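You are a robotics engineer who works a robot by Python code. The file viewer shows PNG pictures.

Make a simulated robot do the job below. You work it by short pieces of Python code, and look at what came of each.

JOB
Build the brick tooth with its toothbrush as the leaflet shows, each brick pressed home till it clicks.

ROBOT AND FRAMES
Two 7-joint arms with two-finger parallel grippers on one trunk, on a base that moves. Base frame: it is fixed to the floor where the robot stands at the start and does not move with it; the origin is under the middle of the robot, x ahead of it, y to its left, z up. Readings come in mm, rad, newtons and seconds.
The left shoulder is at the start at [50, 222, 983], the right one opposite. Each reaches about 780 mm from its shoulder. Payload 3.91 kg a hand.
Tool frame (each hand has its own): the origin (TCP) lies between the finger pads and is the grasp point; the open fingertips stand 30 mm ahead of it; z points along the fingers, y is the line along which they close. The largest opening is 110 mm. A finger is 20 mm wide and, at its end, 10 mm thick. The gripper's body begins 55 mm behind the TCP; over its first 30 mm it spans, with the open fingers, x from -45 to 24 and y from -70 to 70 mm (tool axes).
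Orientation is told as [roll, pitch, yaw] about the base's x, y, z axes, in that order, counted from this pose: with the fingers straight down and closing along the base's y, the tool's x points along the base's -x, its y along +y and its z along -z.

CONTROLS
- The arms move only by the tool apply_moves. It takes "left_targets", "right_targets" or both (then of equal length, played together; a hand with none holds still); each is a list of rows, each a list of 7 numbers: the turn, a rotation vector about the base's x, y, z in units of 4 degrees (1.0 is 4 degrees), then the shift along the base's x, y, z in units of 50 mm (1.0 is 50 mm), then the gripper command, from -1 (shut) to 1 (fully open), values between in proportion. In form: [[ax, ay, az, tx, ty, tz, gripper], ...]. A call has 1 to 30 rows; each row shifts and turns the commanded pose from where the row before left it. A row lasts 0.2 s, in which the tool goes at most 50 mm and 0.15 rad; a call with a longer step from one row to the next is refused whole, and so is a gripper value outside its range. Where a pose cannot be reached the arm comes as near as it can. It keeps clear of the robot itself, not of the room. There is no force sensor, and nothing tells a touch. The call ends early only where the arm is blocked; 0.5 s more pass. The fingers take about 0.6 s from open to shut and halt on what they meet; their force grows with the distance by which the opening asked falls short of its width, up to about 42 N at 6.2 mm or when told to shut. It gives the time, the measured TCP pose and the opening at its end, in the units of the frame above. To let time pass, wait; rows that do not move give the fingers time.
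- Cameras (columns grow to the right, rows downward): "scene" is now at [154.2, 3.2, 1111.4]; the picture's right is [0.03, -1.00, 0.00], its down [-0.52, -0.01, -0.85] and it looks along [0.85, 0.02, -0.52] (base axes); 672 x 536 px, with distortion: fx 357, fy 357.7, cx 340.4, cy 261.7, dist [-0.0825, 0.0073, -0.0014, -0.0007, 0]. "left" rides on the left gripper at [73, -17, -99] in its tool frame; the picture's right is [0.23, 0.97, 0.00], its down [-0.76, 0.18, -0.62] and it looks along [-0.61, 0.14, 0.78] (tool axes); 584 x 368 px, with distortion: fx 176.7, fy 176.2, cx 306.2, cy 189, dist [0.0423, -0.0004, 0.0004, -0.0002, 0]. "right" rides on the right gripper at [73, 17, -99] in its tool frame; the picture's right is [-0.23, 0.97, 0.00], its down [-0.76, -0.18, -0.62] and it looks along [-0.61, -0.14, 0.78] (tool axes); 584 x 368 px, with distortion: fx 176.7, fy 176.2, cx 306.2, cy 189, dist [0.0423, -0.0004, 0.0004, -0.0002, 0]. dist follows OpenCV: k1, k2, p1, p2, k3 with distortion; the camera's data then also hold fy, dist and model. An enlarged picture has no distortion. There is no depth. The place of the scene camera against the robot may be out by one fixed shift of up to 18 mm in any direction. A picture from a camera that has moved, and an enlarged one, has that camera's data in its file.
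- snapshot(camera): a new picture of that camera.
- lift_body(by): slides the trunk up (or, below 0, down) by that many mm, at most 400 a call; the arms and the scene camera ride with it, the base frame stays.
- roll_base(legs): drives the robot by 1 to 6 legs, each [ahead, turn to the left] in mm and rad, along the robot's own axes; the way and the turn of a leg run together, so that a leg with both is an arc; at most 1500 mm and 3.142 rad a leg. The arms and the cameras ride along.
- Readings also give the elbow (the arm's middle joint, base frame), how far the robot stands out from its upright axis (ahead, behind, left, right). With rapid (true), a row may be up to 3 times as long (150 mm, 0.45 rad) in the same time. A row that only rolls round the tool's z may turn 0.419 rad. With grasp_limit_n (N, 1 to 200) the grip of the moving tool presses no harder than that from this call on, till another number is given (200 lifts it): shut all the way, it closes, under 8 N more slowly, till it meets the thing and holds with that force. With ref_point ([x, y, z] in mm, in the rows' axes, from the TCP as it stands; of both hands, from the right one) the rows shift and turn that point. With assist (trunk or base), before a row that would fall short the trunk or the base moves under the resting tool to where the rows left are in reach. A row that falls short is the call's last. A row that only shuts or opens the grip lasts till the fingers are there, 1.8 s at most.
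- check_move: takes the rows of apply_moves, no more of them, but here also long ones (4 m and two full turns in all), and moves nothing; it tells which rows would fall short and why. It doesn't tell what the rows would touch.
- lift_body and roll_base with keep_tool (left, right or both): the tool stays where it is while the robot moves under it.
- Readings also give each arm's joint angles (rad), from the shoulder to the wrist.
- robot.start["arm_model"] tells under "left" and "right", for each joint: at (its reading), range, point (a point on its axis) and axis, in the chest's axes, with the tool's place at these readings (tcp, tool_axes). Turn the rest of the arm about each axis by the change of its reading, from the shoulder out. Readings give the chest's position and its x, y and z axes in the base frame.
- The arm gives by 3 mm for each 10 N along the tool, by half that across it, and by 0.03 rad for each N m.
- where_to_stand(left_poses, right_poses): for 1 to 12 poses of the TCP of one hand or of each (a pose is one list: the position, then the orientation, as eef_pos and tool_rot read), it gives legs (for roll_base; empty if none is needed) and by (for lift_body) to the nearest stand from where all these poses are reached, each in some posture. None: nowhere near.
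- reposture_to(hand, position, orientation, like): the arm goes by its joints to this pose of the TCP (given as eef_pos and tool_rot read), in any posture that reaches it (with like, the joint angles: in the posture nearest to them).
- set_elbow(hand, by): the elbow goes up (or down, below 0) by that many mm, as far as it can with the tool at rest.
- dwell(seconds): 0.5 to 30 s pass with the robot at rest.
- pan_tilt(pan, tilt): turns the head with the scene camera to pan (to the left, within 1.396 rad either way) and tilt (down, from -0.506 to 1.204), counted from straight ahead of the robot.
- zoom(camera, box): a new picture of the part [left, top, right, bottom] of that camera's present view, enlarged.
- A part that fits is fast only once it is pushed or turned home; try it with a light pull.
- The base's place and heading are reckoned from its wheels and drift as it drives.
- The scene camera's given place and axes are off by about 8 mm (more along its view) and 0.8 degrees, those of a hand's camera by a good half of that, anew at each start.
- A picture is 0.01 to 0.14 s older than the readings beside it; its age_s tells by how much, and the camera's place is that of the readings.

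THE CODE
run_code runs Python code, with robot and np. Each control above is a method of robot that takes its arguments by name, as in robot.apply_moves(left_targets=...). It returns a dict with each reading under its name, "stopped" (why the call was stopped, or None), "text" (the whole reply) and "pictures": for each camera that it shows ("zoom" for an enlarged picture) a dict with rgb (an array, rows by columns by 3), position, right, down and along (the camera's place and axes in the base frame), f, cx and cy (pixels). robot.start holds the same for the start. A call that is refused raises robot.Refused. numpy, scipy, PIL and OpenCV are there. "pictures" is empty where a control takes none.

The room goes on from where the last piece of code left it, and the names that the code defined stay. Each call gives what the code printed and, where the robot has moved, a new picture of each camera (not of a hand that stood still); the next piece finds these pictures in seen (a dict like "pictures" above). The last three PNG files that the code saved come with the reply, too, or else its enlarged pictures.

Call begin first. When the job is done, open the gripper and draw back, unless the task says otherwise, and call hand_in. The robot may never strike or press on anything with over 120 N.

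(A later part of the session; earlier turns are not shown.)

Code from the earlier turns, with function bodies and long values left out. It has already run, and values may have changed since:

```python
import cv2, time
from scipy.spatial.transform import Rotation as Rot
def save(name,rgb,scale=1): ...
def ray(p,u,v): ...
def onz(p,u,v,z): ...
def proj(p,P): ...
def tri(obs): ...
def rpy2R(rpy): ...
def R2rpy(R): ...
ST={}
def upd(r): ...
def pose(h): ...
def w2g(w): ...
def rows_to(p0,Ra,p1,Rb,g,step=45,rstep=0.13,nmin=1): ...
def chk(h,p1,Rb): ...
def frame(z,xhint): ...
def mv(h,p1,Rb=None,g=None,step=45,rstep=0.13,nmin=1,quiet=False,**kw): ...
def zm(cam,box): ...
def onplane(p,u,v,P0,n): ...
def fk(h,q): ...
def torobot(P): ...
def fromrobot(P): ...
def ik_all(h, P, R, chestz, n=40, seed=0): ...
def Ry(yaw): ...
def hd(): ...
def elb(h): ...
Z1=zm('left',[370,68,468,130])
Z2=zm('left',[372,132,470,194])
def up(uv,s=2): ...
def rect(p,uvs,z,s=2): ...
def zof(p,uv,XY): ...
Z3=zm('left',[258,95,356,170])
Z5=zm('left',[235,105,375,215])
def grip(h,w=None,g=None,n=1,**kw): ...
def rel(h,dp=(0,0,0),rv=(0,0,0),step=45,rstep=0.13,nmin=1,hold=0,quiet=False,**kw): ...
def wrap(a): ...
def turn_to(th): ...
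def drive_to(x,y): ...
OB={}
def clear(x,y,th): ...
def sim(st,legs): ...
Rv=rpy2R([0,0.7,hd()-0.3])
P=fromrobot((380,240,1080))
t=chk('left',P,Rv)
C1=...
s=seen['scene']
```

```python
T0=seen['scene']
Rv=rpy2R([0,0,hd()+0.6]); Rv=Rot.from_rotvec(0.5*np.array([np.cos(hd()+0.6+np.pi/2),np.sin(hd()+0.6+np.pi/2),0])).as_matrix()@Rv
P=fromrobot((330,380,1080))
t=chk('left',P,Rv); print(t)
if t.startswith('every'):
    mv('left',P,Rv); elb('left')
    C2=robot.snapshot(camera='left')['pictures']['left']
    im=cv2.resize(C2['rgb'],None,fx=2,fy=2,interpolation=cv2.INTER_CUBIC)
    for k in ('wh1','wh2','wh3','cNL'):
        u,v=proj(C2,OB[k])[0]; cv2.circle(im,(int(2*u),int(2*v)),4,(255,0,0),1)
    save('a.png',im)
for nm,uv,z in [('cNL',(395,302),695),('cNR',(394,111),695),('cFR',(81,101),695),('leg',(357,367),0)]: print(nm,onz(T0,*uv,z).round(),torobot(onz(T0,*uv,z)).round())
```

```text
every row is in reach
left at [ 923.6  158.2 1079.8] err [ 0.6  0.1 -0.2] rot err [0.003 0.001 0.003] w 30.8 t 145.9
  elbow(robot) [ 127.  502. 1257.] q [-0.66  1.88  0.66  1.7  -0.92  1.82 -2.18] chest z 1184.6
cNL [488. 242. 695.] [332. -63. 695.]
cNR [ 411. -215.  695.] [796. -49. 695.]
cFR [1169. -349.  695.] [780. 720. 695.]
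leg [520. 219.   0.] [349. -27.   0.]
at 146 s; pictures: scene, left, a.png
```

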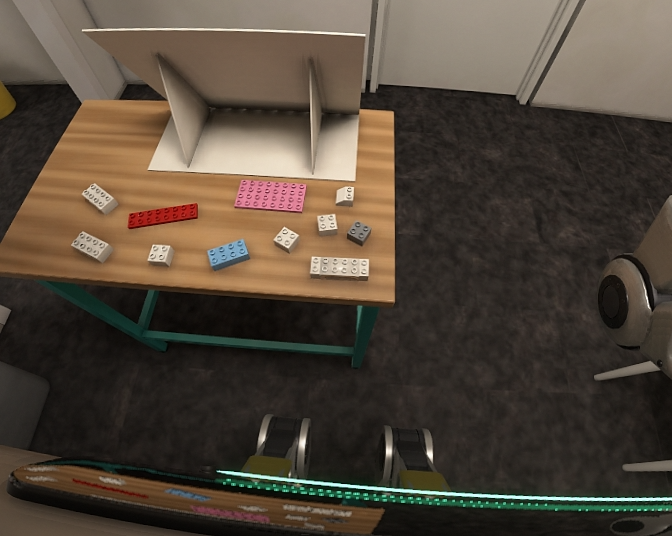

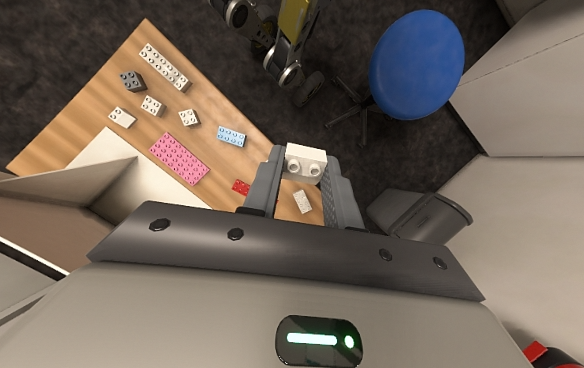

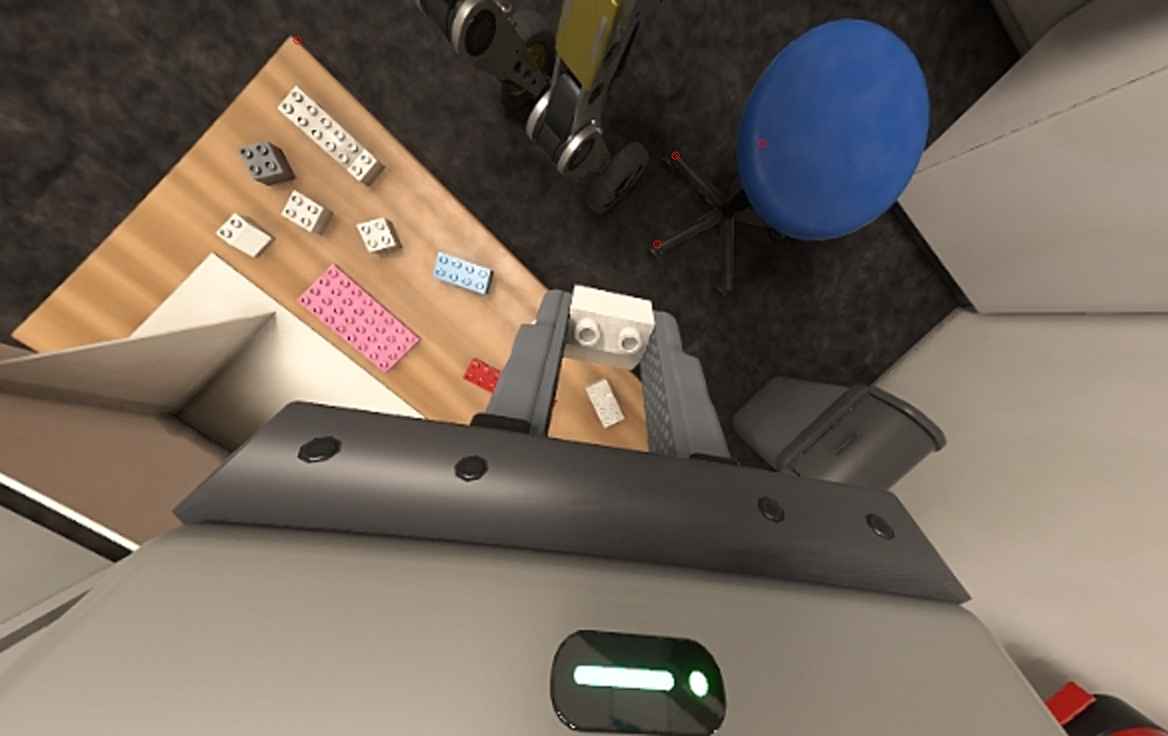

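```python
mv('left',fromrobot((300,330,1150)),Ry(hd()+0.3)); elb('left')
r=upd(robot.roll_base(legs=[[65,0]])); print(r['stopped'],ST['robot x, y, heading'])
T1=robot.snapshot(camera='scene')['pictures']['scene']
r=upd(robot.lift_body(by=-130)); print(r['stopped']); print(r['text'])
upd(robot.pan_tilt(pan=0.45,tilt=0.85))
T2=robot.snapshot(camera='scene')['pictures']['scene']
save('a.png',T1['rgb'],1.5); save('b.png',T2['rgb'],1.5)
```

```text
left at [ 877.   197.9 1150.6] err [-2.8  0.7  0.6] rot err [-0.001 -0.     0.001] w 30.8 t 147.2
  elbow(robot) [  91.  509. 1256.] q [-0.36  1.8   0.86  2.15 -1.11  1.84 -2.06] chest z 1181.7
stopped in leg 1: the robot was blocked; the commanded pose is now the measured one [607.9, 503.8, -1.767]
None
clock: 152.3
left_eef_pos: [868.0, 145.9, 1019.9]
left_tool_rot: [0.0, -0.001, -1.466]
left_width: 30.8
left_joint angles: [-0.363, 1.799, 0.848, 2.155, -1.119, 1.831, -2.058]
left_elbow: [1087.3, 313.3, 1128.7]
right_eef_pos: [311.8, 103.3, 1190.4]
right_tool_rot: [3.139, -1.188, 1.366]
right_width: 109.8
right_joint angles: [0.672, 0.138, -0.122, 2.456, -0.089, -1.173, 0.201]
right_elbow: [300.4, 312.9, 838.5]
trunk travel left (down, up): [-295.0, 188.0]
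robot x, y, heading: [607.8, 503.4, -1.767]
stands out: [484.0, 293.0, 577.0, 312.0]
chest position: [607.9, 505.6, 1055.8]
chest axes: [[-0.1983, -0.9801, -0.0001], [0.9801, -0.1983, 0.0], [0.0, -0.0001, 1.0]]
head pan, tilt: [0.101, 1.101]
at 154 s; pictures: scene, right, left, a.png, b.png
```

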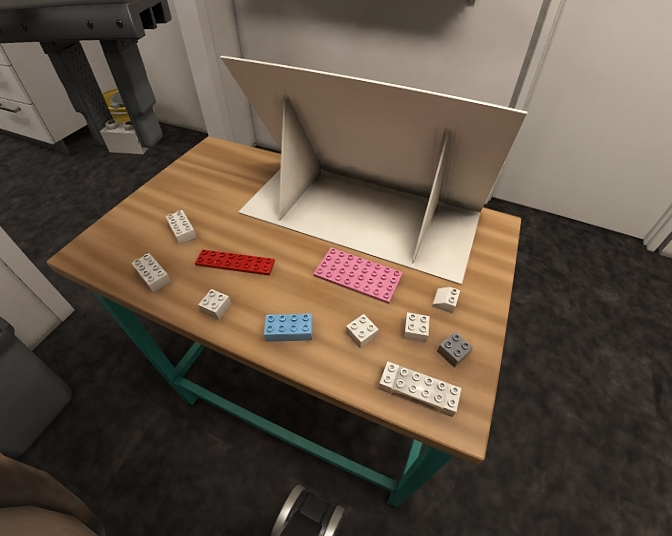

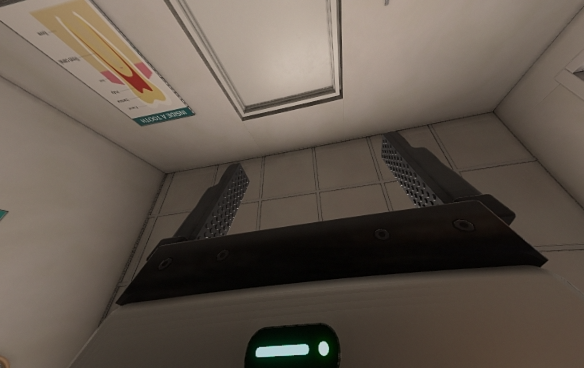

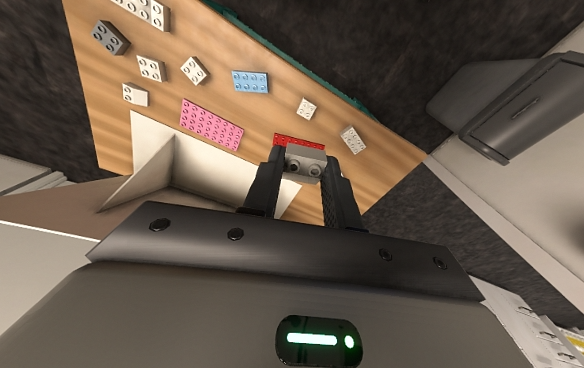

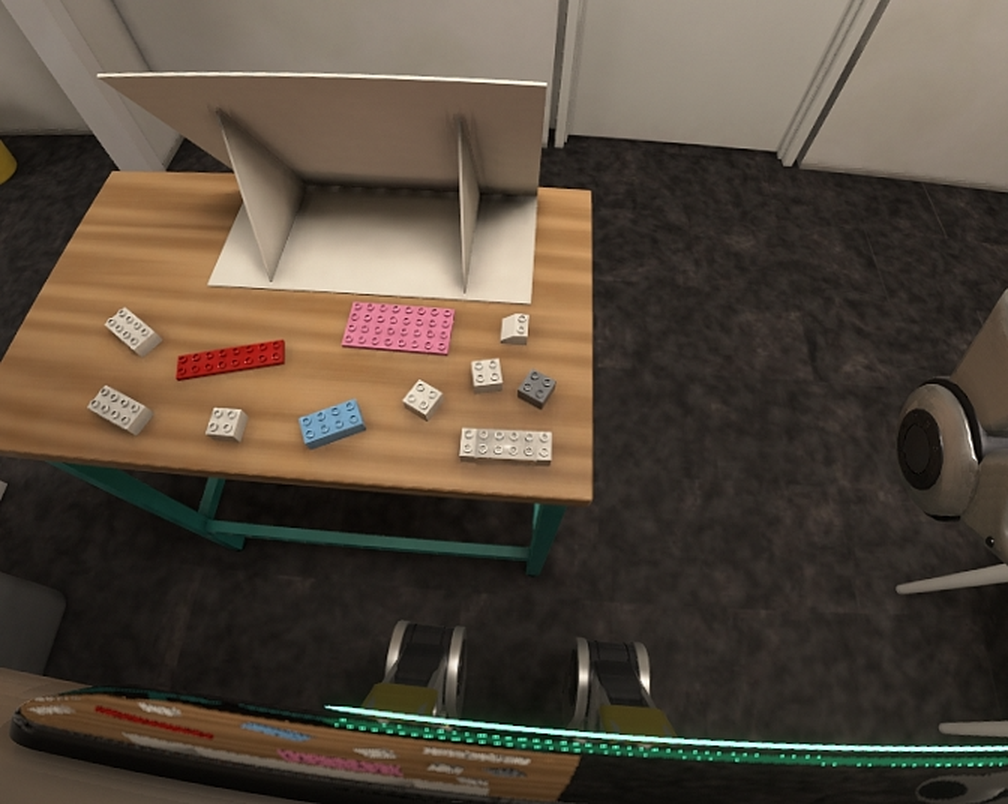

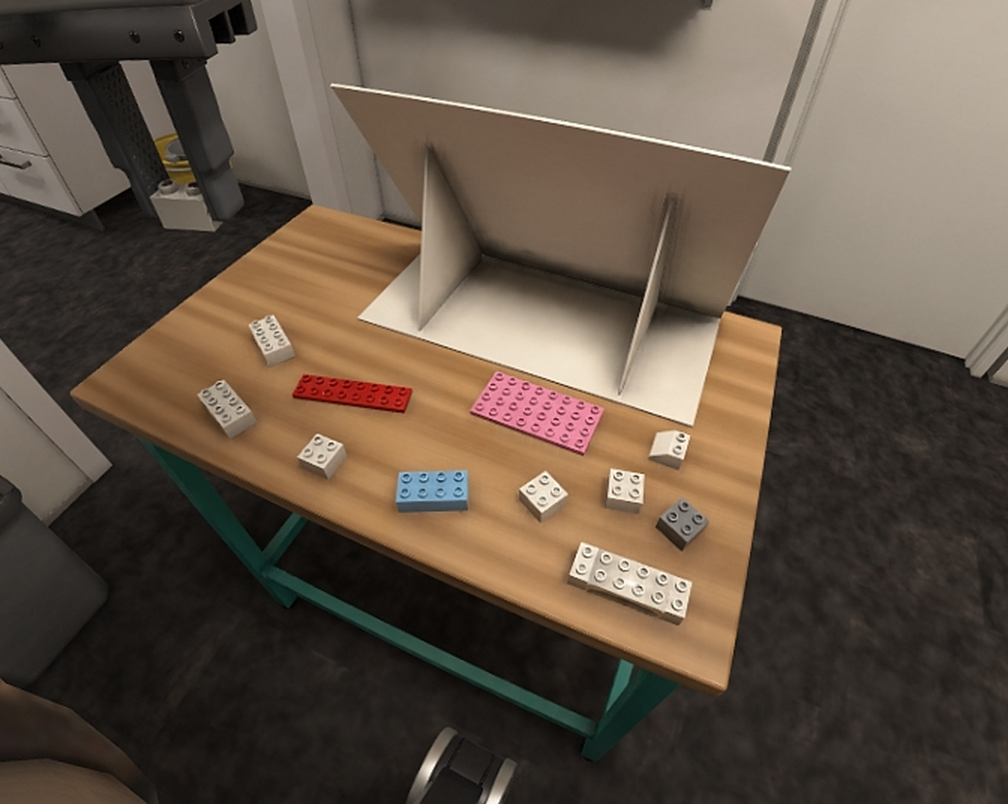

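```python
L1=seen['left']
M={}
for nm,uv,z in [('pink',(538,410),707),('red',(352,391),707),('w1',(269,335),718),('w2',(223,402),718),('a22',(321,451),718),('blue',(432,484),718),('b22',(543,491),718),('c22',(625,484),718),('gray',(684,519),718),('slope1',(672,444),718),('arch',(631,577),718),('cNL',(724,690),696),('cFL',(72,394),696),('base1',(359,317),697),('base2',(693,424),697),('rib1',(420,331),697),('rib2',(621,394),697)]:
    M[nm]=onz(T2,*up(uv,1.5),z); print(nm,M[nm].round(),torobot(M[nm]).round())
print('top1',torobot(tri([(T1,*up((98,76),1.5)),(T2,*up((331,86),1.5))])),'top2',torobot(tri([(T1,*up((546,84),1.5)),(T2,*up((790,168),1.5))])))
print('ribtop',torobot(tri([(T1,*up((220,109),1.5)),(T2,*up((429,145),1.5))])),torobot(tri([(T1,*up((461,117),1.5)),(T2,*up((670,196),1.5))])))
```

```text
pink [685.  10. 707.] [469. 171. 707.]
red [891.  35. 707.] [404. 369. 707.]
w1 [1024.  -15.  718.] [427. 509. 718.]
w2 [1016.   93.  718.] [323. 481. 718.]
a22 [880. 124. 718.] [319. 341. 718.]
blue [760. 132. 718.] [335. 222. 718.]
b22 [658. 113. 718.] [373. 125. 718.]
c22 [584.  87. 718.] [413.  58. 718.]
gray [527. 111. 718.] [400.  -2. 718.]
slope1 [543.  29. 718.] [478.  29. 718.]
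arch [568. 177. 718.] [328.  25. 718.]
cNL [483. 243. 696.] [279. -72. 696.]
cFL [1230.  116.  696.] [258. 685. 696.]
base1 [945. -93. 697.] [519. 447. 697.]
base2 [518. -20. 697.] [531.  14. 697.]
rib1 [858. -87. 697.] [530. 360. 697.]
rib2 [600. -44. 697.] [538.  99. 697.]
top1 [573.153 459.942 961.207] top2 [554.229  16.791 975.197]
ribtop [598.247 363.614 905.871] [591.222 102.552 911.6  ]
at 154 s; pictures: none, as the robot has not moved
```

```python
for nm,P in [('plate low',(469,171,745)),('plate high',(469,171,860)),('w1',(427,509,735)),('arch',(328,25,735)),('blue',(335,222,735)),('slope1',(478,29,735))]:
    sol=ik_all('left',np.array(P),Ry(np.pi/2),990,n=30,seed=1)
    print(nm)
    for q,e in sorted(sol,key=lambda t:t[1][2]):
        if q[0]>0.3 and q[2]<0 and q[5]>0: print('  ',q.round(2),e.round())
```

```text
plate low
   [ 1.15  0.64 -1.17  1.66 -1.9   1.73 -0.65] [281. 386. 895.]
   [ 1.23  0.67 -1.28  1.66 -1.83  1.66 -0.63] [284. 391. 913.]
   [ 1.43  0.69 -1.55  1.66 -1.69  1.51 -0.6 ] [290. 396. 955.]
   [ 1.67  0.66 -1.88  1.65 -1.51  1.31 -0.6 ] [ 296.  390. 1008.]
plate high
   [ 1.48  0.66 -1.25  1.65 -1.62  1.84 -0.6 ] [296. 390. 975.]
   [ 1.62  0.68 -1.44  1.65 -1.52  1.73 -0.6 ] [ 293.  395. 1004.]
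   [ 1.75  0.69 -1.62  1.65 -1.43  1.62 -0.61] [ 289.  396. 1032.]
   [ 1.96  0.66 -1.91  1.65 -1.27  1.46 -0.64] [ 282.  389. 1077.]
   [ 2.35  0.4  -2.52  1.65 -0.81  1.08 -0.87] [ 260.  327. 1174.]
w1
   [ 0.75  1.22 -0.69  1.37 -1.84  1.61 -1.54] [139. 498. 918.]
   [ 0.8   1.24 -0.76  1.37 -1.81  1.59 -1.54] [138. 499. 924.]
   [ 0.82  1.25 -0.78  1.37 -1.8   1.58 -1.54] [138. 500. 926.]
arch
   [ 1.05  0.34 -1.28  2.01 -1.99  1.86 -0.03] [301. 303. 851.]
   [ 1.08  0.35 -1.32  2.01 -1.96  1.82 -0.01] [305. 305. 860.]
   [ 1.26  0.38 -1.49  2.01 -1.85  1.66  0.04] [321. 313. 904.]
   [ 1.71  0.31 -1.94  2.01 -1.59  1.22  0.11] [ 337.  296. 1024.]
blue
   [ 0.72  0.96 -0.85  2.24 -1.94  1.82 -0.51] [181. 458. 862.]
   [ 0.85  1.01 -1.    2.24 -1.9   1.74 -0.48] [186. 466. 884.]
   [ 1.01  1.06 -1.19  2.24 -1.85  1.64 -0.45] [192. 472. 910.]
   [ 1.02  1.06 -1.2   2.24 -1.85  1.64 -0.45] [192. 472. 912.]
   [ 1.15  1.08 -1.35  2.24 -1.82  1.57 -0.43] [196. 475. 929.]
   [ 1.49  1.08 -1.73  2.24 -1.75  1.41 -0.4 ] [206. 476. 974.]
slope1
   [ 1.08  0.18 -1.07  1.4  -2.14  1.84 -0.56] [316. 259. 859.]
   [ 1.26  0.25 -1.34  1.4  -1.9   1.66 -0.47] [331. 276. 904.]
   [ 1.52  0.26 -1.71  1.4  -1.59  1.41 -0.43] [342. 279. 972.]
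   [ 1.54  0.26 -1.75  1.4  -1.57  1.38 -0.43] [343. 278. 978.]
   [ 2.01 -0.04 -2.51  1.4  -0.75  0.86 -0.68] [ 325.  197. 1103.]
at 154 s; pictures: none, as the robot has not moved
```

```python
mv('left',fromrobot((300,330,1060)),Ry(hd()+1.2)); elb('left')
P=fromrobot((310,330,1050))
try:
    r=upd(robot.reposture_to(hand='left',position=[float(v) for v in P],orientation=[0,0,float(hd()+np.pi/2)],like=[2.2,1.2,-1.6,2.0,-1.2,1.8,-0.5])); print(r['text'])
except robot.Refused as e: print(e)
```

```text
left at [ 873.3  144.4 1059.8] err [ 0.3 -0.4 -0.2] rot err [-0.001 -0.002 -0.001] w 30.8 t 155.4
  elbow(robot) [  88.  499. 1152.] q [-0.26  1.87  0.82  2.06 -1.03  1.89 -1.2 ] chest z 1055.0
it found no way there; nothing moved
at 155 s; pictures: scene, left
```

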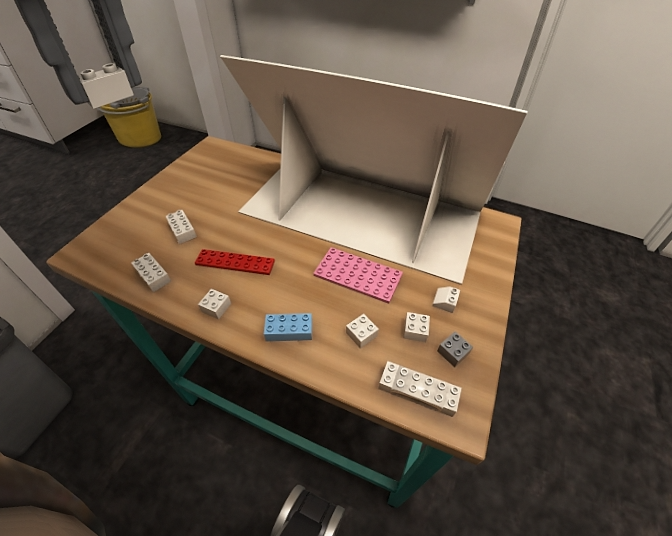

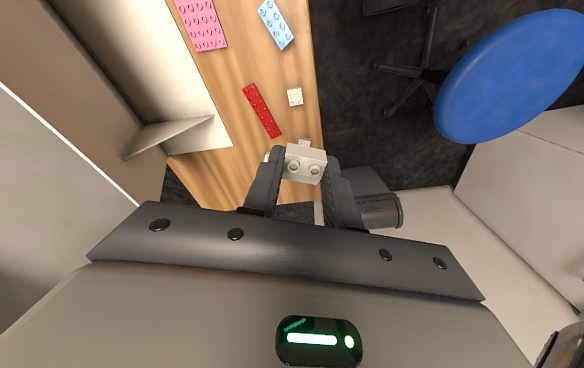

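```python
mv('left',fromrobot((200,480,950)),Ry(hd()+1.2)); elb('left')
r=upd(robot.set_elbow(hand='left',by=60)); elb('left')
```

```text
left at [1038.6  214.6  949.3] err [-1.   0.9 -0.7] rot err [-0.003  0.003 -0.001] w 30.8 t 157.6
  elbow(robot) [ -92.  468. 1141.] q [ 1.07  2.21 -1.    2.16 -1.24  1.54 -1.91] chest z 1053.3
  elbow(robot) [ -81.  443. 1202.] q [ 0.78  2.35 -0.9   2.16 -1.11  1.32 -2.  ] chest z 1053.8
at 159 s; pictures: scene, left
```

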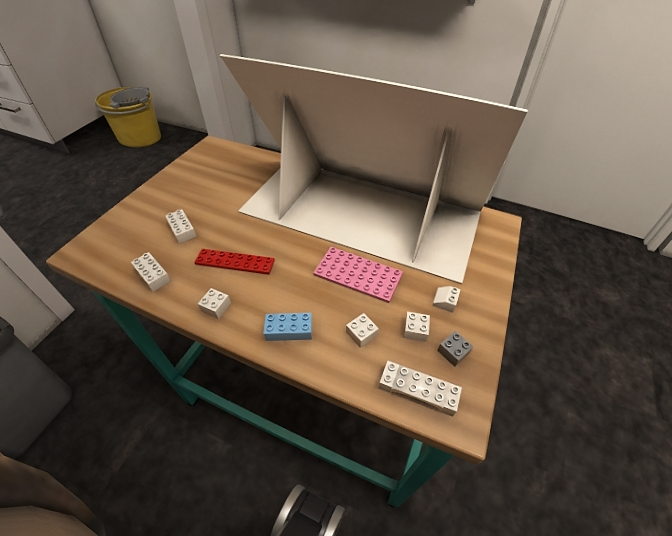

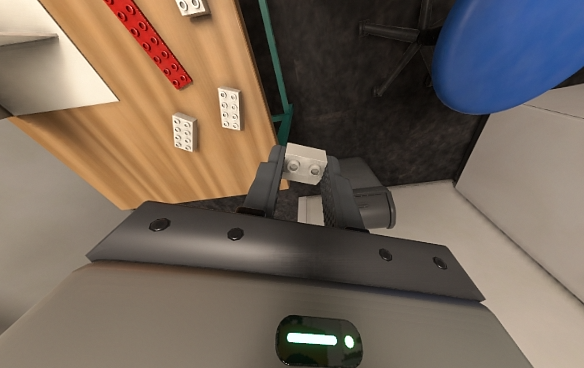

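```python
r=upd(robot.set_elbow(hand='left',by=-150)); elb('left')
for P in [(270,440,930),(330,380,920),(370,300,900)]:
    mv('left',fromrobot(P),Ry(hd()+1.4),step=30); elb('left')
```

```text
elbow(robot) [ -75.  489. 1058.] q [ 1.58  2.07 -1.25  2.16 -1.39  1.85 -1.83] chest z 1051.5
left at [985.9 152.2 930.9] err [-0.8 -0.6  0.9] rot err [ 0.002  0.002 -0.001] w 30.8 t 161.5
  elbow(robot) [  -1.  513. 1064.] q [ 1.52  1.81 -1.28  2.13 -1.43  1.77 -1.4 ] chest z 1052.0
left at [916.7 105.9 919.3] err [ 0.5  0.2 -0.7] rot err [ 0.002  0.002 -0.001] w 30.8 t 162.8
  elbow(robot) [  82.  515. 1056.] q [ 1.47  1.53 -1.26  2.09 -1.47  1.75 -1.17] chest z 1052.0
left at [829.6  82.7 901.2] err [-0.3  0.7  1.2] rot err [-0.005  0.005  0.007] w 30.8 t 164.0
  elbow(robot) [ 162.  496. 1041.] q [ 1.44  1.25 -1.28  2.08 -1.53  1.73 -0.91] chest z 1052.2
at 164 s; pictures: scene, left
```

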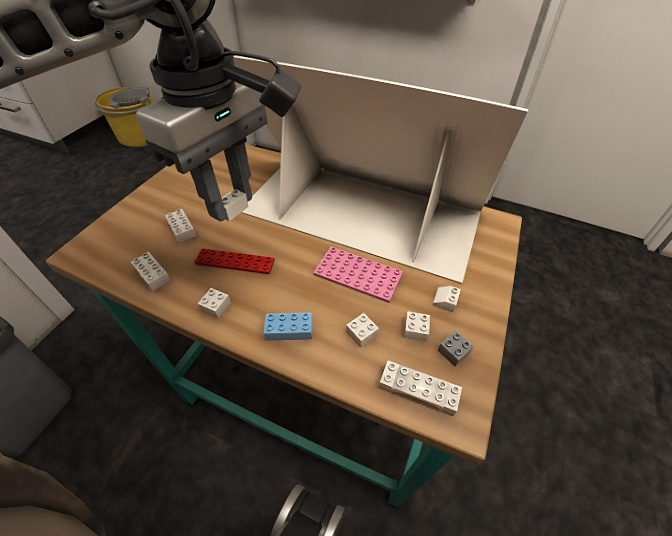

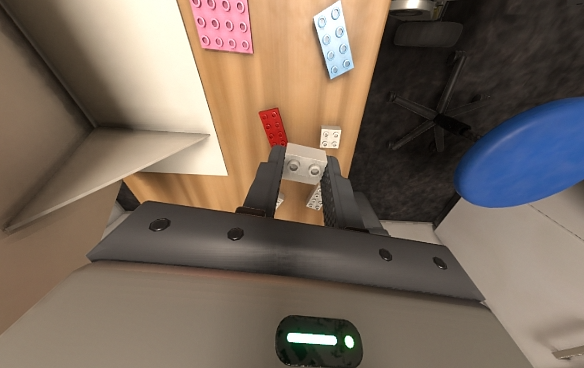

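```python
r=upd(robot.lift_body(by=-65)); print(r['stopped'],ST['robot x, y, heading']); elb('left')
mv('left',fromrobot((328,405,775)),Ry(hd()+np.pi/2)); elb('left')
upd(robot.pan_tilt(pan=0.6,tilt=0.8))
```

```text
None [607.8, 503.4, -1.767]
  elbow(robot) [164. 495. 976.] q [ 1.44  1.25 -1.28  2.07 -1.53  1.74 -0.91] chest z 987.5
left at [941.6 102.6 775. ] err [ 0.5 -0.1  0. ] rot err [-0.001 -0.006 -0.003] w 30.8 t 166.4
  elbow(robot) [ 66. 517. 987.] q [ 1.26  1.59 -1.35  2.06 -1.61  1.5  -1.1 ] chest z 987.5
at 167 s; pictures: scene, right, left
```

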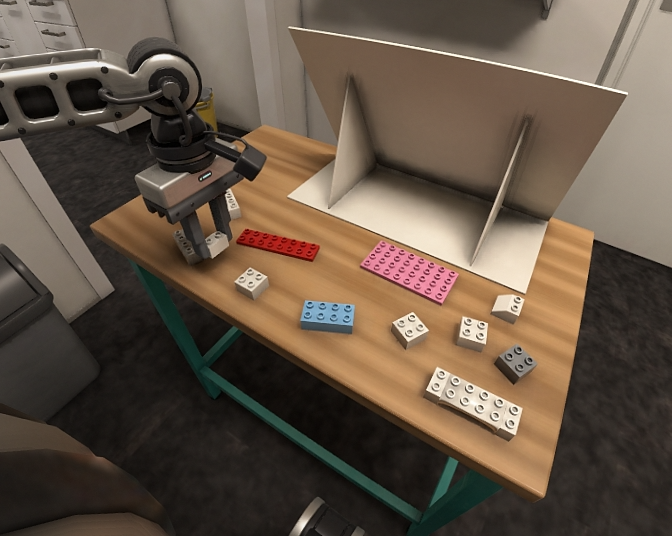

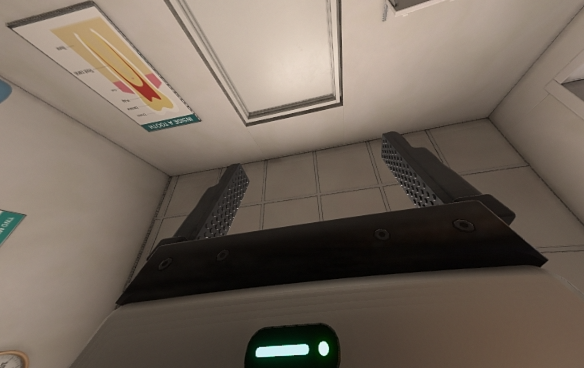

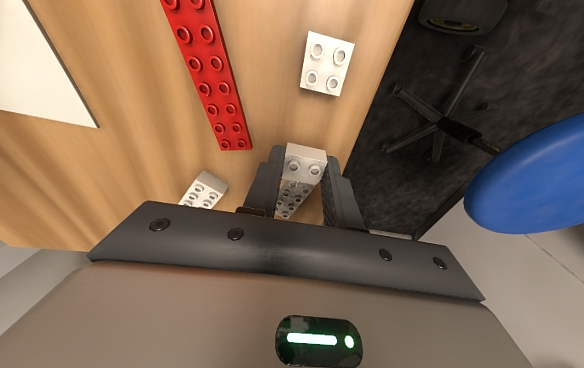

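```python
p=seen['left']
for nm,uv,z in [('a22',(300,87),717),('a22',(338,97),717),('w2',(283,190),717),('w2',(305,186),717),('red',(252,149),707),('red',(221,150),707),('w1',(226,185),717)]: print(nm,torobot(onz(p,*uv,z)).round())
mv('left',fromrobot((326,398,750)),Ry(hd()+np.pi/2),step=20)
rel('left',(0,0,735.0-pose('left')[0][2]),step=8)
grip('left',w=46)
rel('left',(0,0,60),step=30); elb('left')
```

```text
a22 [345. 357. 717.]
a22 [314. 357. 717.]
w2 [343. 463. 717.]
w2 [320. 451. 717.]
red [381. 424. 707.]
red [412. 433. 707.]
w1 [405. 470. 717.]
left at [933.1 105.9 749.5] err [-1.5 -0.2 -0.5] rot err [-0.002  0.005 -0.004] w 30.8 t 168.3
left [933.9, 104.9, 735.1] [-0.003, 0.004, -0.2] w 30.8
grip 45.8 [933.9, 105.1, 735.1] None
left [933.0, 107.2, 795.8] [-0.005, 0.001, -0.189] w 45.8
  elbow(robot) [ 62. 520. 989.] q [ 1.27  1.6  -1.28  2.1  -1.57  1.55 -1.06] chest z 987.5
at 170 s; pictures: scene, left
```

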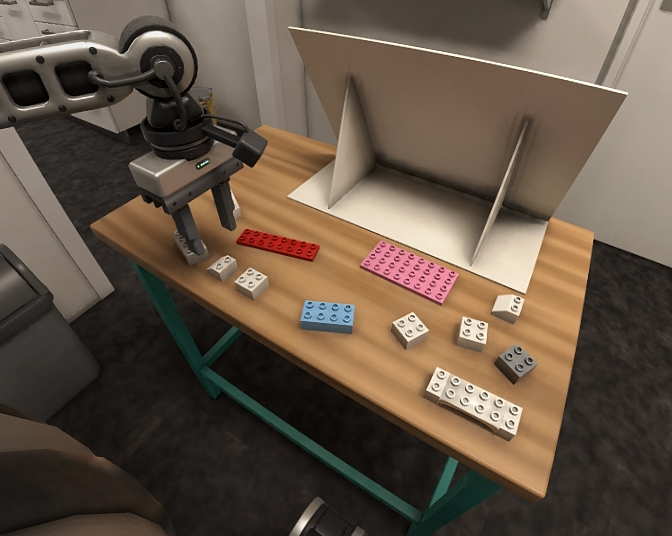

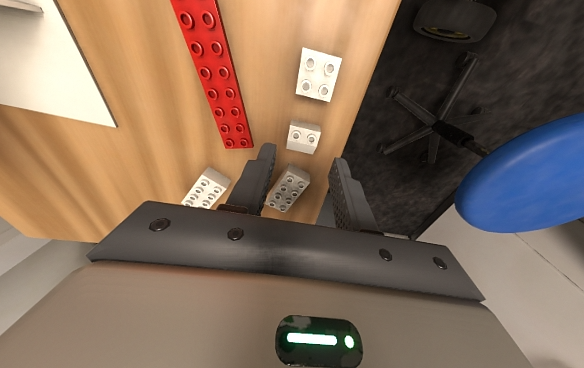

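```python
grip('left',w=100)
mv('left',fromrobot((420,190,800)),Ry(hd()+np.pi/2)); elb('left')
p=robot.snapshot(camera='left')['pictures']['left']
def zbox(cam,pts,minw=None,margin=6):
    p=robot.snapshot(camera=cam)['pictures'][cam]
    uv=proj(p,pts); H,W=p['rgb'].shape[:2]
    lo=uv.min(0)-margin; hi=uv.max(0)+margin; c=(lo+hi)/2; sz=hi-lo
    mw=minw or W/6; sz=np.maximum(sz,[mw,mw*H/W])
    lo=np.clip(c-sz/2,0,[W,H]-sz); hi=lo+sz
    return zm(cam,[np.floor(lo[0]),np.floor(lo[1]),min(W,np.ceil(hi[0])),min(H,np.ceil(hi[1]))])
pk=[fromrobot((469+a,171+b,707)) for a in (-35,35) for b in (-67,67)]
Z=zbox('left',pk); save('a.png',Z['rgb'],2); print(Z['f'])
```

```text
grip 100.4 [933.1, 107.2, 796.1] None
left at [712.2  53.8 798.2] err [-0.1 -0.6 -1.8] rot err [-0.001 -0.003 -0.001] w 100.4 t 173.1
  elbow(robot) [262. 426. 954.] q [ 1.38  0.83 -1.34  1.9  -1.66  1.7  -0.52] chest z 990.0
356.2
at 173 s; pictures: scene, left, a.png
```

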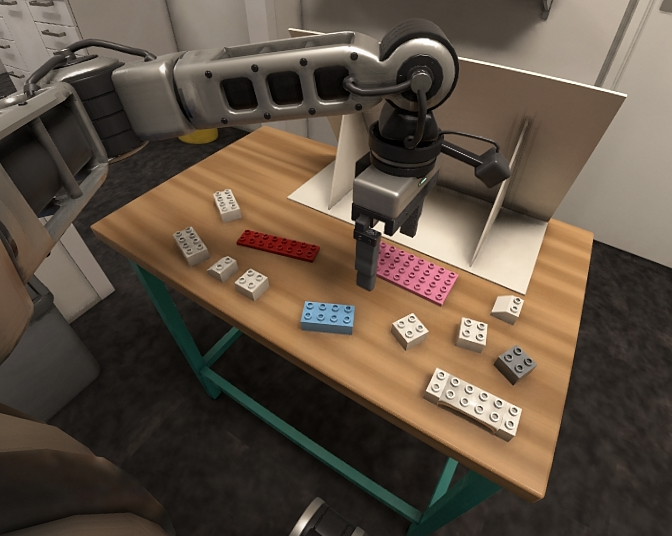

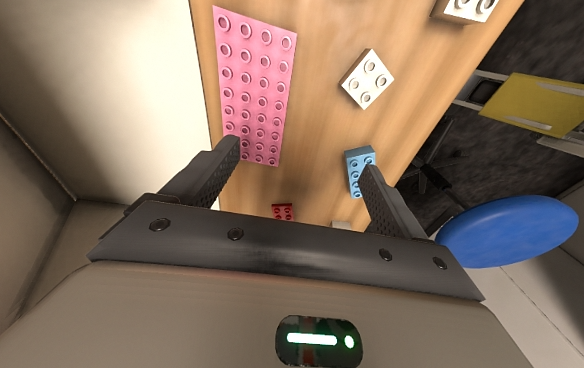

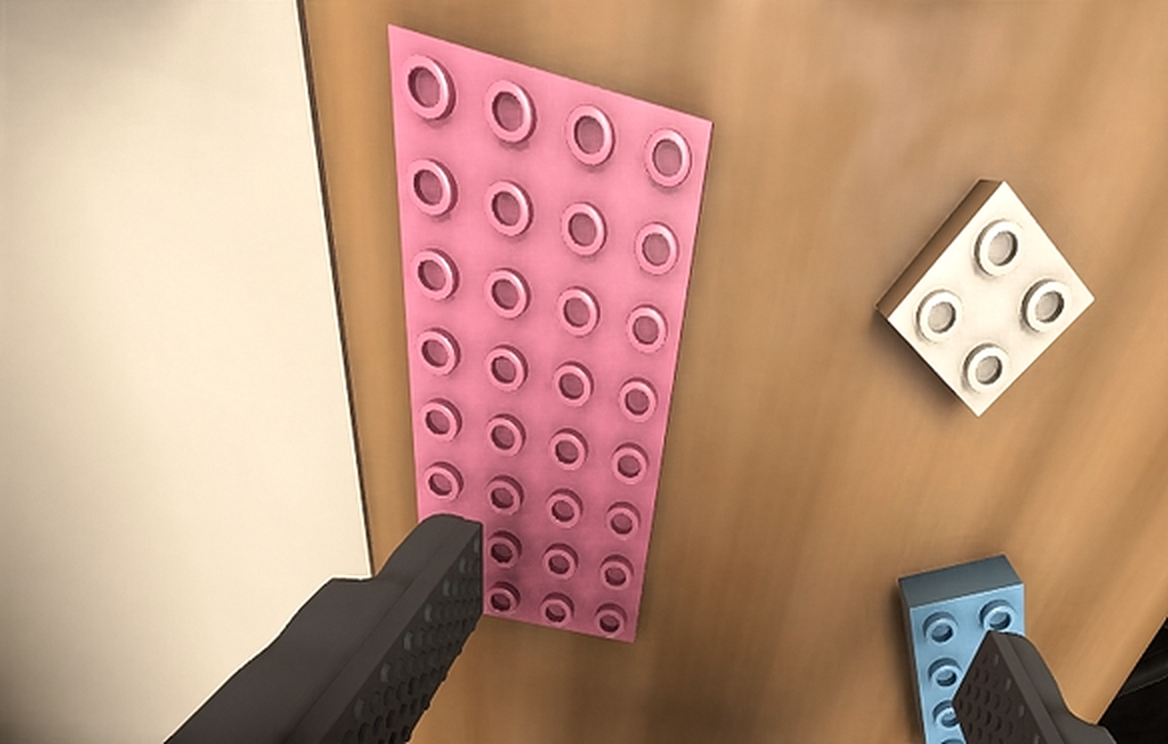

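```python
src=r'''
import numpy as np, cv2
from scipy.ndimage import map_coordinates, gaussian_filter
from scipy.spatial.transform import Rotation as Rot
DIM=dict(ro=4.7,ri=3.0,sh=4.5,gap=0.1,H=19.2,HP=9.6,lip=4.8)
def part(nx,ny,h=None,off=(0,0,0),kind='box',sgn=1):
    return dict(nx=nx,ny=ny,h=h or DIM['H'],off=np.array(off,float),kind=kind,sgn=sgn)
def studs(p):
    xs=(np.arange(p['nx'])-(p['nx']-1)/2)*16; ys=(np.arange(p['ny'])-(p['ny']-1)/2)*16
    if p['kind']=='slope': xs=[-8*p['sgn']]
    return np.array([[x,y,p['h']] for x in xs for y in ys])+p['off']
def planes(p,e=0.04):
    a=p['nx']*8-DIM['gap']-e;b=p['ny']*8-DIM['gap']-e;h=p['h']
    N=[[1,0,0],[-1,0,0],[0,1,0],[0,-1,0],[0,0,1],[0,0,-1]];d=[a,a,b,b,h-e,-e]
    if p['kind']=='slope':
        n=np.array([(h-DIM['lip'])*p['sgn'],0,15.9]);n/=np.linalg.norm(n);N.append(n);d.append(n[2]*h-e)
    N=np.array(N,float);return N,np.array(d)+N@p['off']
def boxplanes(lo,hi):
    return np.array([[1,0,0],[-1,0,0],[0,1,0],[0,-1,0],[0,0,1],[0,0,-1]],float),np.array([hi[0],-lo[0],hi[1],-lo[1],hi[2],-lo[2]],float)
def hit_convex(P,C,N,d):
    D=C-P; a=D@N.T; b=d-P@N.T
    with np.errstate(divide='ignore',invalid='ignore'): t=b/a
    t0=np.where(a<0,t,-np.inf).max(1); t1=np.where(a>0,t,np.inf).min(1)
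    return (np.maximum(t0,0)<np.minimum(t1,1))
def hit_studs(P,C,S):
    if len(S)==0: return np.zeros(len(P),bool)
    D=C-P; out=np.zeros(len(P),bool)
    for s in S:
        ta=(s[2]-P[:,2])/D[:,2]; tb=(s[2]+DIM['sh']-0.05-P[:,2])/D[:,2]
        t0=np.maximum(np.minimum(ta,tb),0); t1=np.minimum(np.maximum(ta,tb),1)
        tc=np.clip(((s[:2]-P[:,:2])*D[:,:2]).sum(1)/(D[:,:2]**2).sum(1),t0,t1)
        q=P[:,:2]+D[:,:2]*tc[:,None]-s[:2]
        out|=(t1>t0)&((q**2).sum(1)<(DIM['ro']+0.3)**2)
    return out
def samples(parts,ds=1.2,nring=20):
    P=[];T=[];K=[];I=[]
    def line(a,b,k,i):
        a=np.array(a,float);b=np.array(b,float);L=np.linalg.norm(b-a)
        if L<2.5: return
        for t in np.arange(1.0,L-0.99,ds): P.append(a+(b-a)*t/L);T.append((b-a)/L);K.append(k);I.append(i)
    for i,p in enumerate(parts):
        a=p['nx']*8-DIM['gap'];b=p['ny']*8-DIM['gap'];h=p['h'];o=p['off'];s=p['sgn']
        if p['kind']=='slope': prof=[(-a*s,0),(-a*s,h),(0,h),(a*s,DIM['lip']),(a*s,0)]
        else: prof=[(-a,0),(-a,h),(a,h),(a,0)]
        for j,(x,z) in enumerate(prof):
            line(o+[x,-b,z],o+[x,b,z],3 if z==0 else 2,i)
            x2,z2=prof[(j+1)%len(prof)]
            for y in(-b,b):
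                if z==0 and z2==0 and p['kind']=='arch':
                    line(o+[a,y,0],o+[a-16,y,0],3,i);line(o+[-a,y,0],o+[-a+16,y,0],3,i)
                else: line(o+[x,y,z],o+[x2,y,z2],3 if (z==0 and z2==0) else 2,i)
        for c in studs(p):
            for k,r in ((0,DIM['ri']),(1,DIM['ro'])):
                for t in np.arange(nring)*2*np.pi/nring:
                    P.append(c+[r*np.cos(t),r*np.sin(t),DIM['sh']]);T.append([-np.sin(t),np.cos(t),0]);K.append(k);I.append(i)
    return np.array(P),np.array(T),np.array(K),np.array(I)
def hidden(P,C,parts,margin=0.0):
    h=np.zeros(len(P),bool)
    for p in parts:
        h|=hit_convex(P,C,*planes(p,0.04-margin)); h|=hit_studs(P,C,studs(p))
    return h
def gripper_boxes(w):
    B=[boxplanes((-47,-78,-200),(26,78,-53))]
    for s in(1,-1):
        for (y0,y1,z0,z1,x) in((w/2-0.5,w/2+12,0,31,11.5),(w/2-0.5,w/2+19,-60,12,13)):
            B.append(boxplanes((-x,min(s*y0,s*y1),z0),(x,max(s*y0,s*y1),z1)))
    return B
def mk(R,t):
    T=np.eye(4);T[:3,:3]=R;T[:3,3]=t;return T
def app(T,P): return np.asarray(P,float)@T[:3,:3].T+T[:3,3]
inv=np.linalg.inv
class View:
    # Tc: camera -> world ; occ: list of (T_obj->world, 'grip', width) or (T,'parts',parts)
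    def __init__(s,pic,Tc,occ=()):
        s.pic=pic;s.Tc=Tc;s.occ=list(occ);s.im=np.asarray(pic['rgb']).astype(np.float32);s.c={}
        s.f=pic['f'];s.cx=pic['cx'];s.cy=pic['cy']
    def grad(s,sig):
        if sig not in s.c:
            im=np.sqrt(s.im+4)*16
            s.c[sig]=(gaussian_filter(im,(sig,sig,0),order=(0,1,0)),gaussian_filter(im,(sig,sig,0),order=(1,0,0)))
        return s.c[sig]
    def pr(s,Pw):
        Q=app(inv(s.Tc),Pw); return np.stack([s.f*Q[:,0]/Q[:,2]+s.cx,s.f*Q[:,1]/Q[:,2]+s.cy],1)
    def vis(s,T,P,parts):
        C=s.Tc[:3,3]; h=hidden(P,app(inv(T),C),parts); Pw=app(T,P)
        for To,k,x in s.occ:
            Ti=inv(To); Pl=app(Ti,Pw); Cl=app(Ti,C)
            if k=='grip':
                for N,d in gripper_boxes(x): h|=hit_convex(Pl,Cl,N,d)
            else: h|=hidden(Pl,Cl,x,0.5)
        uv=s.pr(Pw);H,W=s.im.shape[:2]
        return ~h&(uv[:,0]>4)&(uv[:,0]<W-5)&(uv[:,1]>4)&(uv[:,1]<H-5)
    def nrm(s,T,P,Tn):
        uv=s.pr(app(T,P)); t=s.pr(app(T,P+0.1*Tn))-uv; t/=np.linalg.norm(t,axis=1)[:,None]+1e-9
        return uv,np.stack([-t[:,1],t[:,0]],1)
    def g(s,uv,n,sig):
        gx,gy=s.grad(sig); sh=uv.shape[:-1]
        u=uv.reshape(-1,2).astype(np.float32); L=len(u); pad=(-L)%1000; u=np.vstack([u,np.zeros((pad,2),np.float32)]).reshape(-1,1000,2)
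        a=cv2.remap(gx,u,None,cv2.INTER_CUBIC).reshape(-1,3)[:L].reshape(*sh,3); b=cv2.remap(gy,u,None,cv2.INTER_CUBIC).reshape(-1,3)[:L].reshape(*sh,3)
        gn=np.linalg.norm(a*n[...,0:1]+b*n[...,1:2],axis=-1); gt=np.linalg.norm(-a*n[...,1:2]+b*n[...,0:1],axis=-1)
        return np.maximum(gn-0.5*gt,0)
    def search(s,uv,n,R,sig=0.8):
        o=np.arange(-R-0.25,R+0.26,0.25); G=s.g(uv[:,None]+n[:,None]*o[None,:,None],n[:,None],sig)
        pk=(G[:,1:-1]>=G[:,:-2])&(G[:,1:-1]>G[:,2:])
        sc=np.where(pk,G[:,1:-1]*np.exp(-0.5*(o[1:-1]/(0.7*R))**2),0); j=sc.argmax(1)+1; i=np.arange(len(uv))
        a,b,c=G[i,j-1],G[i,j],G[i,j+1]; d=o[j]+0.25*np.clip(0.5*(a-c)/(a-2*b+c-1e-9),-1,1)
        return d,np.where(sc.max(1)>0,b,0)
def pert(T,x,c):
    R=Rot.from_rotvec(x[3:]).as_matrix(); return T@mk(R,c+x[:3]-R@c)
def coarse(views,parts,T,rng=6,yr=0.06,step=1.0,ys=0.03,zr=0,only=None):
    P,Tn,K,I=samples(parts,2.5,10); c=P.mean(0); best=(-1,None); D=[]
    for v in views:
        m=v.vis(T,P,parts)&(K!=3)
        if only is not None: m&=np.isin(I,only)
        if m.sum(): D.append((v,P[m],Tn[m],max(1.0,round(0.45*step*v.f/np.linalg.norm(app(T,c)-v.Tc[:3,3]),1))))
    g=np.arange(-rng,rng+1e-6,step); sh=np.array([[a,b,z] for a in g for b in g for z in np.arange(-zr,zr+1e-6,1.0)])
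    for yw in np.arange(-yr,yr+1e-6,ys):
        T1=pert(T,np.r_[0,0,0,0,0,yw],c); sc=np.zeros(len(sh))
        for v,Pm,Tm,sig in D:
            _,n=v.nrm(T1,Pm,Tm); uv=v.pr(app(T1,(Pm[None]+sh[:,None]).reshape(-1,3))).reshape(len(sh),-1,2)
            sc+=np.sqrt(np.minimum(v.g(uv,n[None],sig),30/sig)).sum(1)
        j=sc.argmax()
        if sc[j]>best[0]: best=(sc[j],T1@mk(np.eye(3),sh[j]))
    return best[1]
def refine(views,parts,T,prior=None,Rs=(4,3,2,1.5,1.5,1.5),only=None,kw=(1,0.7,1,0.3)):
    P,Tn,K,I=samples(parts); c=P.mean(0); T0=T.copy(); info=None
    for R in Rs:
        obs=[]
        for v in views:
            m=v.vis(T,P,parts)
            if only is not None: m&=np.isin(I,only)
            if m.sum()==0: continue
            uv,n=v.nrm(T,P[m],Tn[m]); d,g=v.search(uv,n,R); ok=g>2.0
            obs.append((v,P[m][ok],uv[ok]+n[ok]*d[ok,None],n[ok],np.minimum(g[ok]/12,1)*np.array(kw)[K[m][ok]],K[m][ok],I[m][ok]))
        for it in range(3):
            f=lambda x:np.concatenate([((v.pr(app(pert(T,x,c),Pm))-e)*n).sum(1) for v,Pm,e,n,*_ in obs])
            r=f(np.zeros(6)); J=np.stack([(f(np.eye(6)[k]*1e-4)-r)/1e-4 for k in range(6)],1)
            w=np.concatenate([o[4] for o in obs])/(1+(r/(0.3*R))**2)
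            A=J.T@(J*w[:,None]); b=-J.T@(w*r)
            if prior is not None:
                E=inv(T0)@T; e=np.r_[app(E,c)-c,Rot.from_matrix(E[:3,:3]).as_rotvec()]; W=np.diag(1/np.array(prior,float)**2)*4
                A=A+W; b=b-W@e
            T=pert(T,np.linalg.solve(A,b),c)
        info=dict(n=len(r),rms=float(np.sqrt((w*r*r).sum()/w.sum())),sd=np.sqrt(np.diag(inv(A)))*2,obs=obs,r=r,w=w,A=A,c=c)
    return T,info
def overlay(v,items,scale=2):
    im=cv2.resize(np.asarray(v.pic['rgb']).astype(np.uint8),None,fx=scale,fy=scale,interpolation=cv2.INTER_CUBIC)
    for T,parts,col in items:
        P,Tn,K,I=samples(parts); m=v.vis(T,P,parts)
        for u,w in (v.pr(app(T,P[m]))+0.5)*scale-0.5:
            cv2.circle(im,(int(round(u*8)),int(round(w*8))),8,col,-1,cv2.LINE_AA,3)
    return im
'''
open('fit.py','w').write(src); exec(src)
def camT(p):
    R=np.array([p['right'],p['down'],p['along']],float).T; U,_,V=np.linalg.svd(R); return mk(U@V,np.array(p['position'],float))
def Rz(a): return Rot.from_rotvec([0,0,a]).as_matrix()
def toolT(h): p,R=pose(h); return mk(R,p)
def show(T): return np.r_[T[:3,3].round(2),Rot.from_matrix(T[:3,:3]).as_euler('xyz').round(4)]
PL8=[part(8,4,DIM['HP'])]
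v=View(Z,camT(Z),[(toolT('left'),'grip',ST['left_width'])])
Tp=mk(Rz(hd()+np.pi/2),fromrobot((469,171,697)))
t0=time.time(); Tp=coarse([v],PL8,Tp,rng=10,yr=0.09); print(show(Tp),time.time()-t0)
Tp,info=refine([v],PL8,Tp); print(show(Tp),info['n'],info['rms'],info['sd'],time.time()-t0)
save('a.png',overlay(v,[(Tp,PL8,(0,255,0))]))
print(inv(toolT('left'))@camT(Z))
```

```text
[687.43    1.24  697.      0.      0.     -0.196] 0.565967321395874
[687.83    1.02  694.79   -0.002  -0.003  -0.194] 1553 0.2509843557585726 [0.053 0.061 0.196 0.006 0.004 0.001] 0.6793732643127441
[[  0.228  -0.762  -0.606  72.467]
 [  0.974   0.176   0.144 -16.563]
 [ -0.003  -0.623   0.782 -99.518]
 [  0.      0.      0.      1.   ]]
at 173 s; pictures: a.png
```

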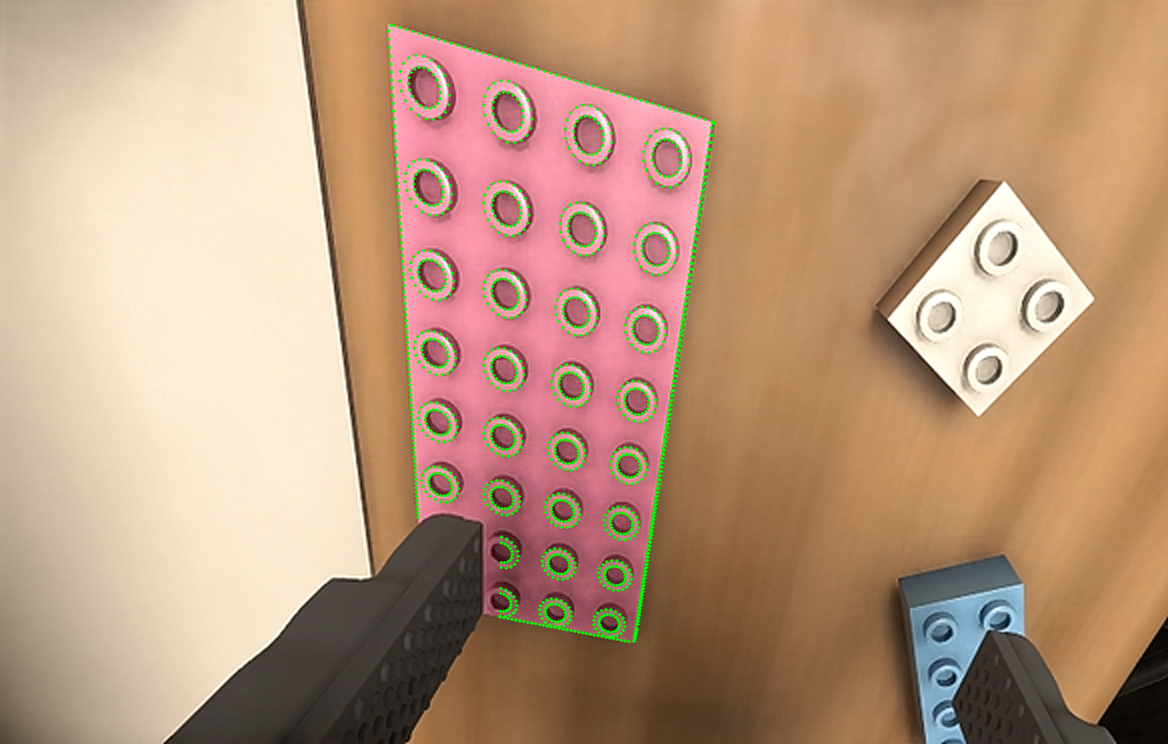

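```python
B24=[part(4,2)]
data=[(Z1,(1054,-124),2.62),(Z2,(1030.5,-21),2.435),(Z3,(1056.1,-119.4),2.62),(Z5,(1056.1,-119.4),2.62)]
Vs=[View(z,camT(z)) for z,_,_ in data]; Ts=[]
for v,(z,c,yw) in zip(Vs,data):
    T=coarse([v],B24,mk(Rz(yw),[*c,698]),rng=3,step=0.5,yr=0.03,ys=0.015); T,i=refine([v],B24,T,Rs=(8,6,4,3,2,2)); Ts.append(T); print(show(T),i['n'],i['rms'])
def cost():
    s=0;B=[part(4,2)]
    for v,T in zip(Vs,Ts):
        T,i=refine([v],B,T,Rs=(3,3)); s+=(i['w']*i['r']**2).sum()/i['w'].sum()
    return s
for rep in range(2):
  for k,vals in [('ri',np.arange(2.7,3.31,0.05)),('ro',np.arange(4.4,4.91,0.05)),('sh',np.arange(4.1,4.91,0.1)),('gap',np.arange(0,0.31,0.05)),('H',np.arange(18.6,19.81,0.2))]:
    cs=[]
    for x in vals: DIM[k]=float(x); cs.append(cost())
    DIM[k]=float(vals[np.argmin(cs)]); print(k,DIM[k],np.round(cs,3))
```

```text
[1053.3   -123.61   697.6      0.003   -0.017    2.62 ] 525 0.34587668414974615
[1030.13   -20.57   697.52     0.      -0.012    2.437] 581 0.3173080323936403
[1056.18  -119.27   697.77    -0.      -0.007    2.619] 523 0.3110360443736785
[1056.15  -118.25   698.83     0.006   -0.006    2.619] 579 0.33100735659668223
ri 2.999999999999999 [1.445 1.269 1.078 0.892 0.729 0.608 0.552 0.576 0.678 0.835 1.025 1.22  1.404]
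ro 4.6499999999999995 [0.857 0.755 0.657 0.577 0.529 0.523 0.552 0.617 0.704 0.793 0.878]
sh 4.399999999999999 [0.598 0.554 0.529 0.519 0.523 0.535 0.56  0.593 0.631]
gap 0.25 [0.796 0.644 0.519 0.427 0.377 0.367 0.407]
H 19.0 [0.383 0.372 0.365 0.367 0.379 0.393 0.404]
ri 2.999999999999999 [1.282 1.098 0.901 0.704 0.526 0.399 0.365 0.431 0.582 0.779 0.982 1.183 1.361]
ro 4.6 [0.689 0.587 0.487 0.41  0.364 0.365 0.417 0.498 0.587 0.673 0.753]
sh 4.199999999999999 [0.309 0.305 0.324 0.364 0.412 0.466 0.523 0.587 0.637]
gap 0.30000000000000004 [0.898 0.724 0.577 0.452 0.359 0.305 0.293]
H 19.0 [0.31  0.3   0.293 0.297 0.311 0.325 0.338]
at 173 s; pictures: none, as the robot has not moved
```

```python
for rep in range(2):
  for k,vals in [('sh',np.arange(3.7,4.51,0.1)),('gap',np.arange(0.15,0.51,0.05)),('ro',np.arange(4.5,4.81,0.05)),('H',np.arange(18.6,19.81,0.2))]:
    cs=[]
    for x in vals: DIM[k]=float(x); cs.append(cost())
    DIM[k]=float(vals[np.argmin(cs)]); print(k,round(DIM[k],2),np.round(cs,3))
CAL=[]
def corners(T,parts):
    out=[]
    for p in parts:
        for a in(-1,1):
            for b in(-1,1):
                for z in(0,p['h']+4.5): out.append(p['off']+[a*p['nx']*8,b*p['ny']*8,z])
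    return app(T,out)
def calshot():
    z=zbox('left',corners(Tp,PL8),margin=10); r=upd(robot.snapshot(camera='left'))
    CAL.append((z,toolT('left'),ST['left_width'],np.array(ST['left_joint angles']),r['pictures']['left']))
print(robot.snapshot(camera='left').keys())
```

```text
sh 4.1 [0.493 0.408 0.338 0.295 0.28  0.293 0.33  0.383 0.447]
gap 0.3 [0.484 0.378 0.309 0.28  0.298 0.359 0.461 0.594]
ro 4.6 [0.391 0.319 0.28  0.293 0.346 0.432 0.516]
H 19.0 [0.303 0.29  0.28  0.281 0.293 0.307 0.32 ]
sh 4.1 [0.493 0.408 0.338 0.295 0.28  0.293 0.33  0.383 0.447]
gap 0.3 [0.484 0.378 0.309 0.28  0.298 0.359 0.461 0.594]
ro 4.6 [0.391 0.319 0.28  0.293 0.346 0.432 0.516]
H 19.0 [0.303 0.29  0.28  0.281 0.293 0.307 0.32 ]
dict_keys(['stopped', 'text', 'taken', 'pictures'])
at 173 s; pictures: none, as the robot has not moved
```

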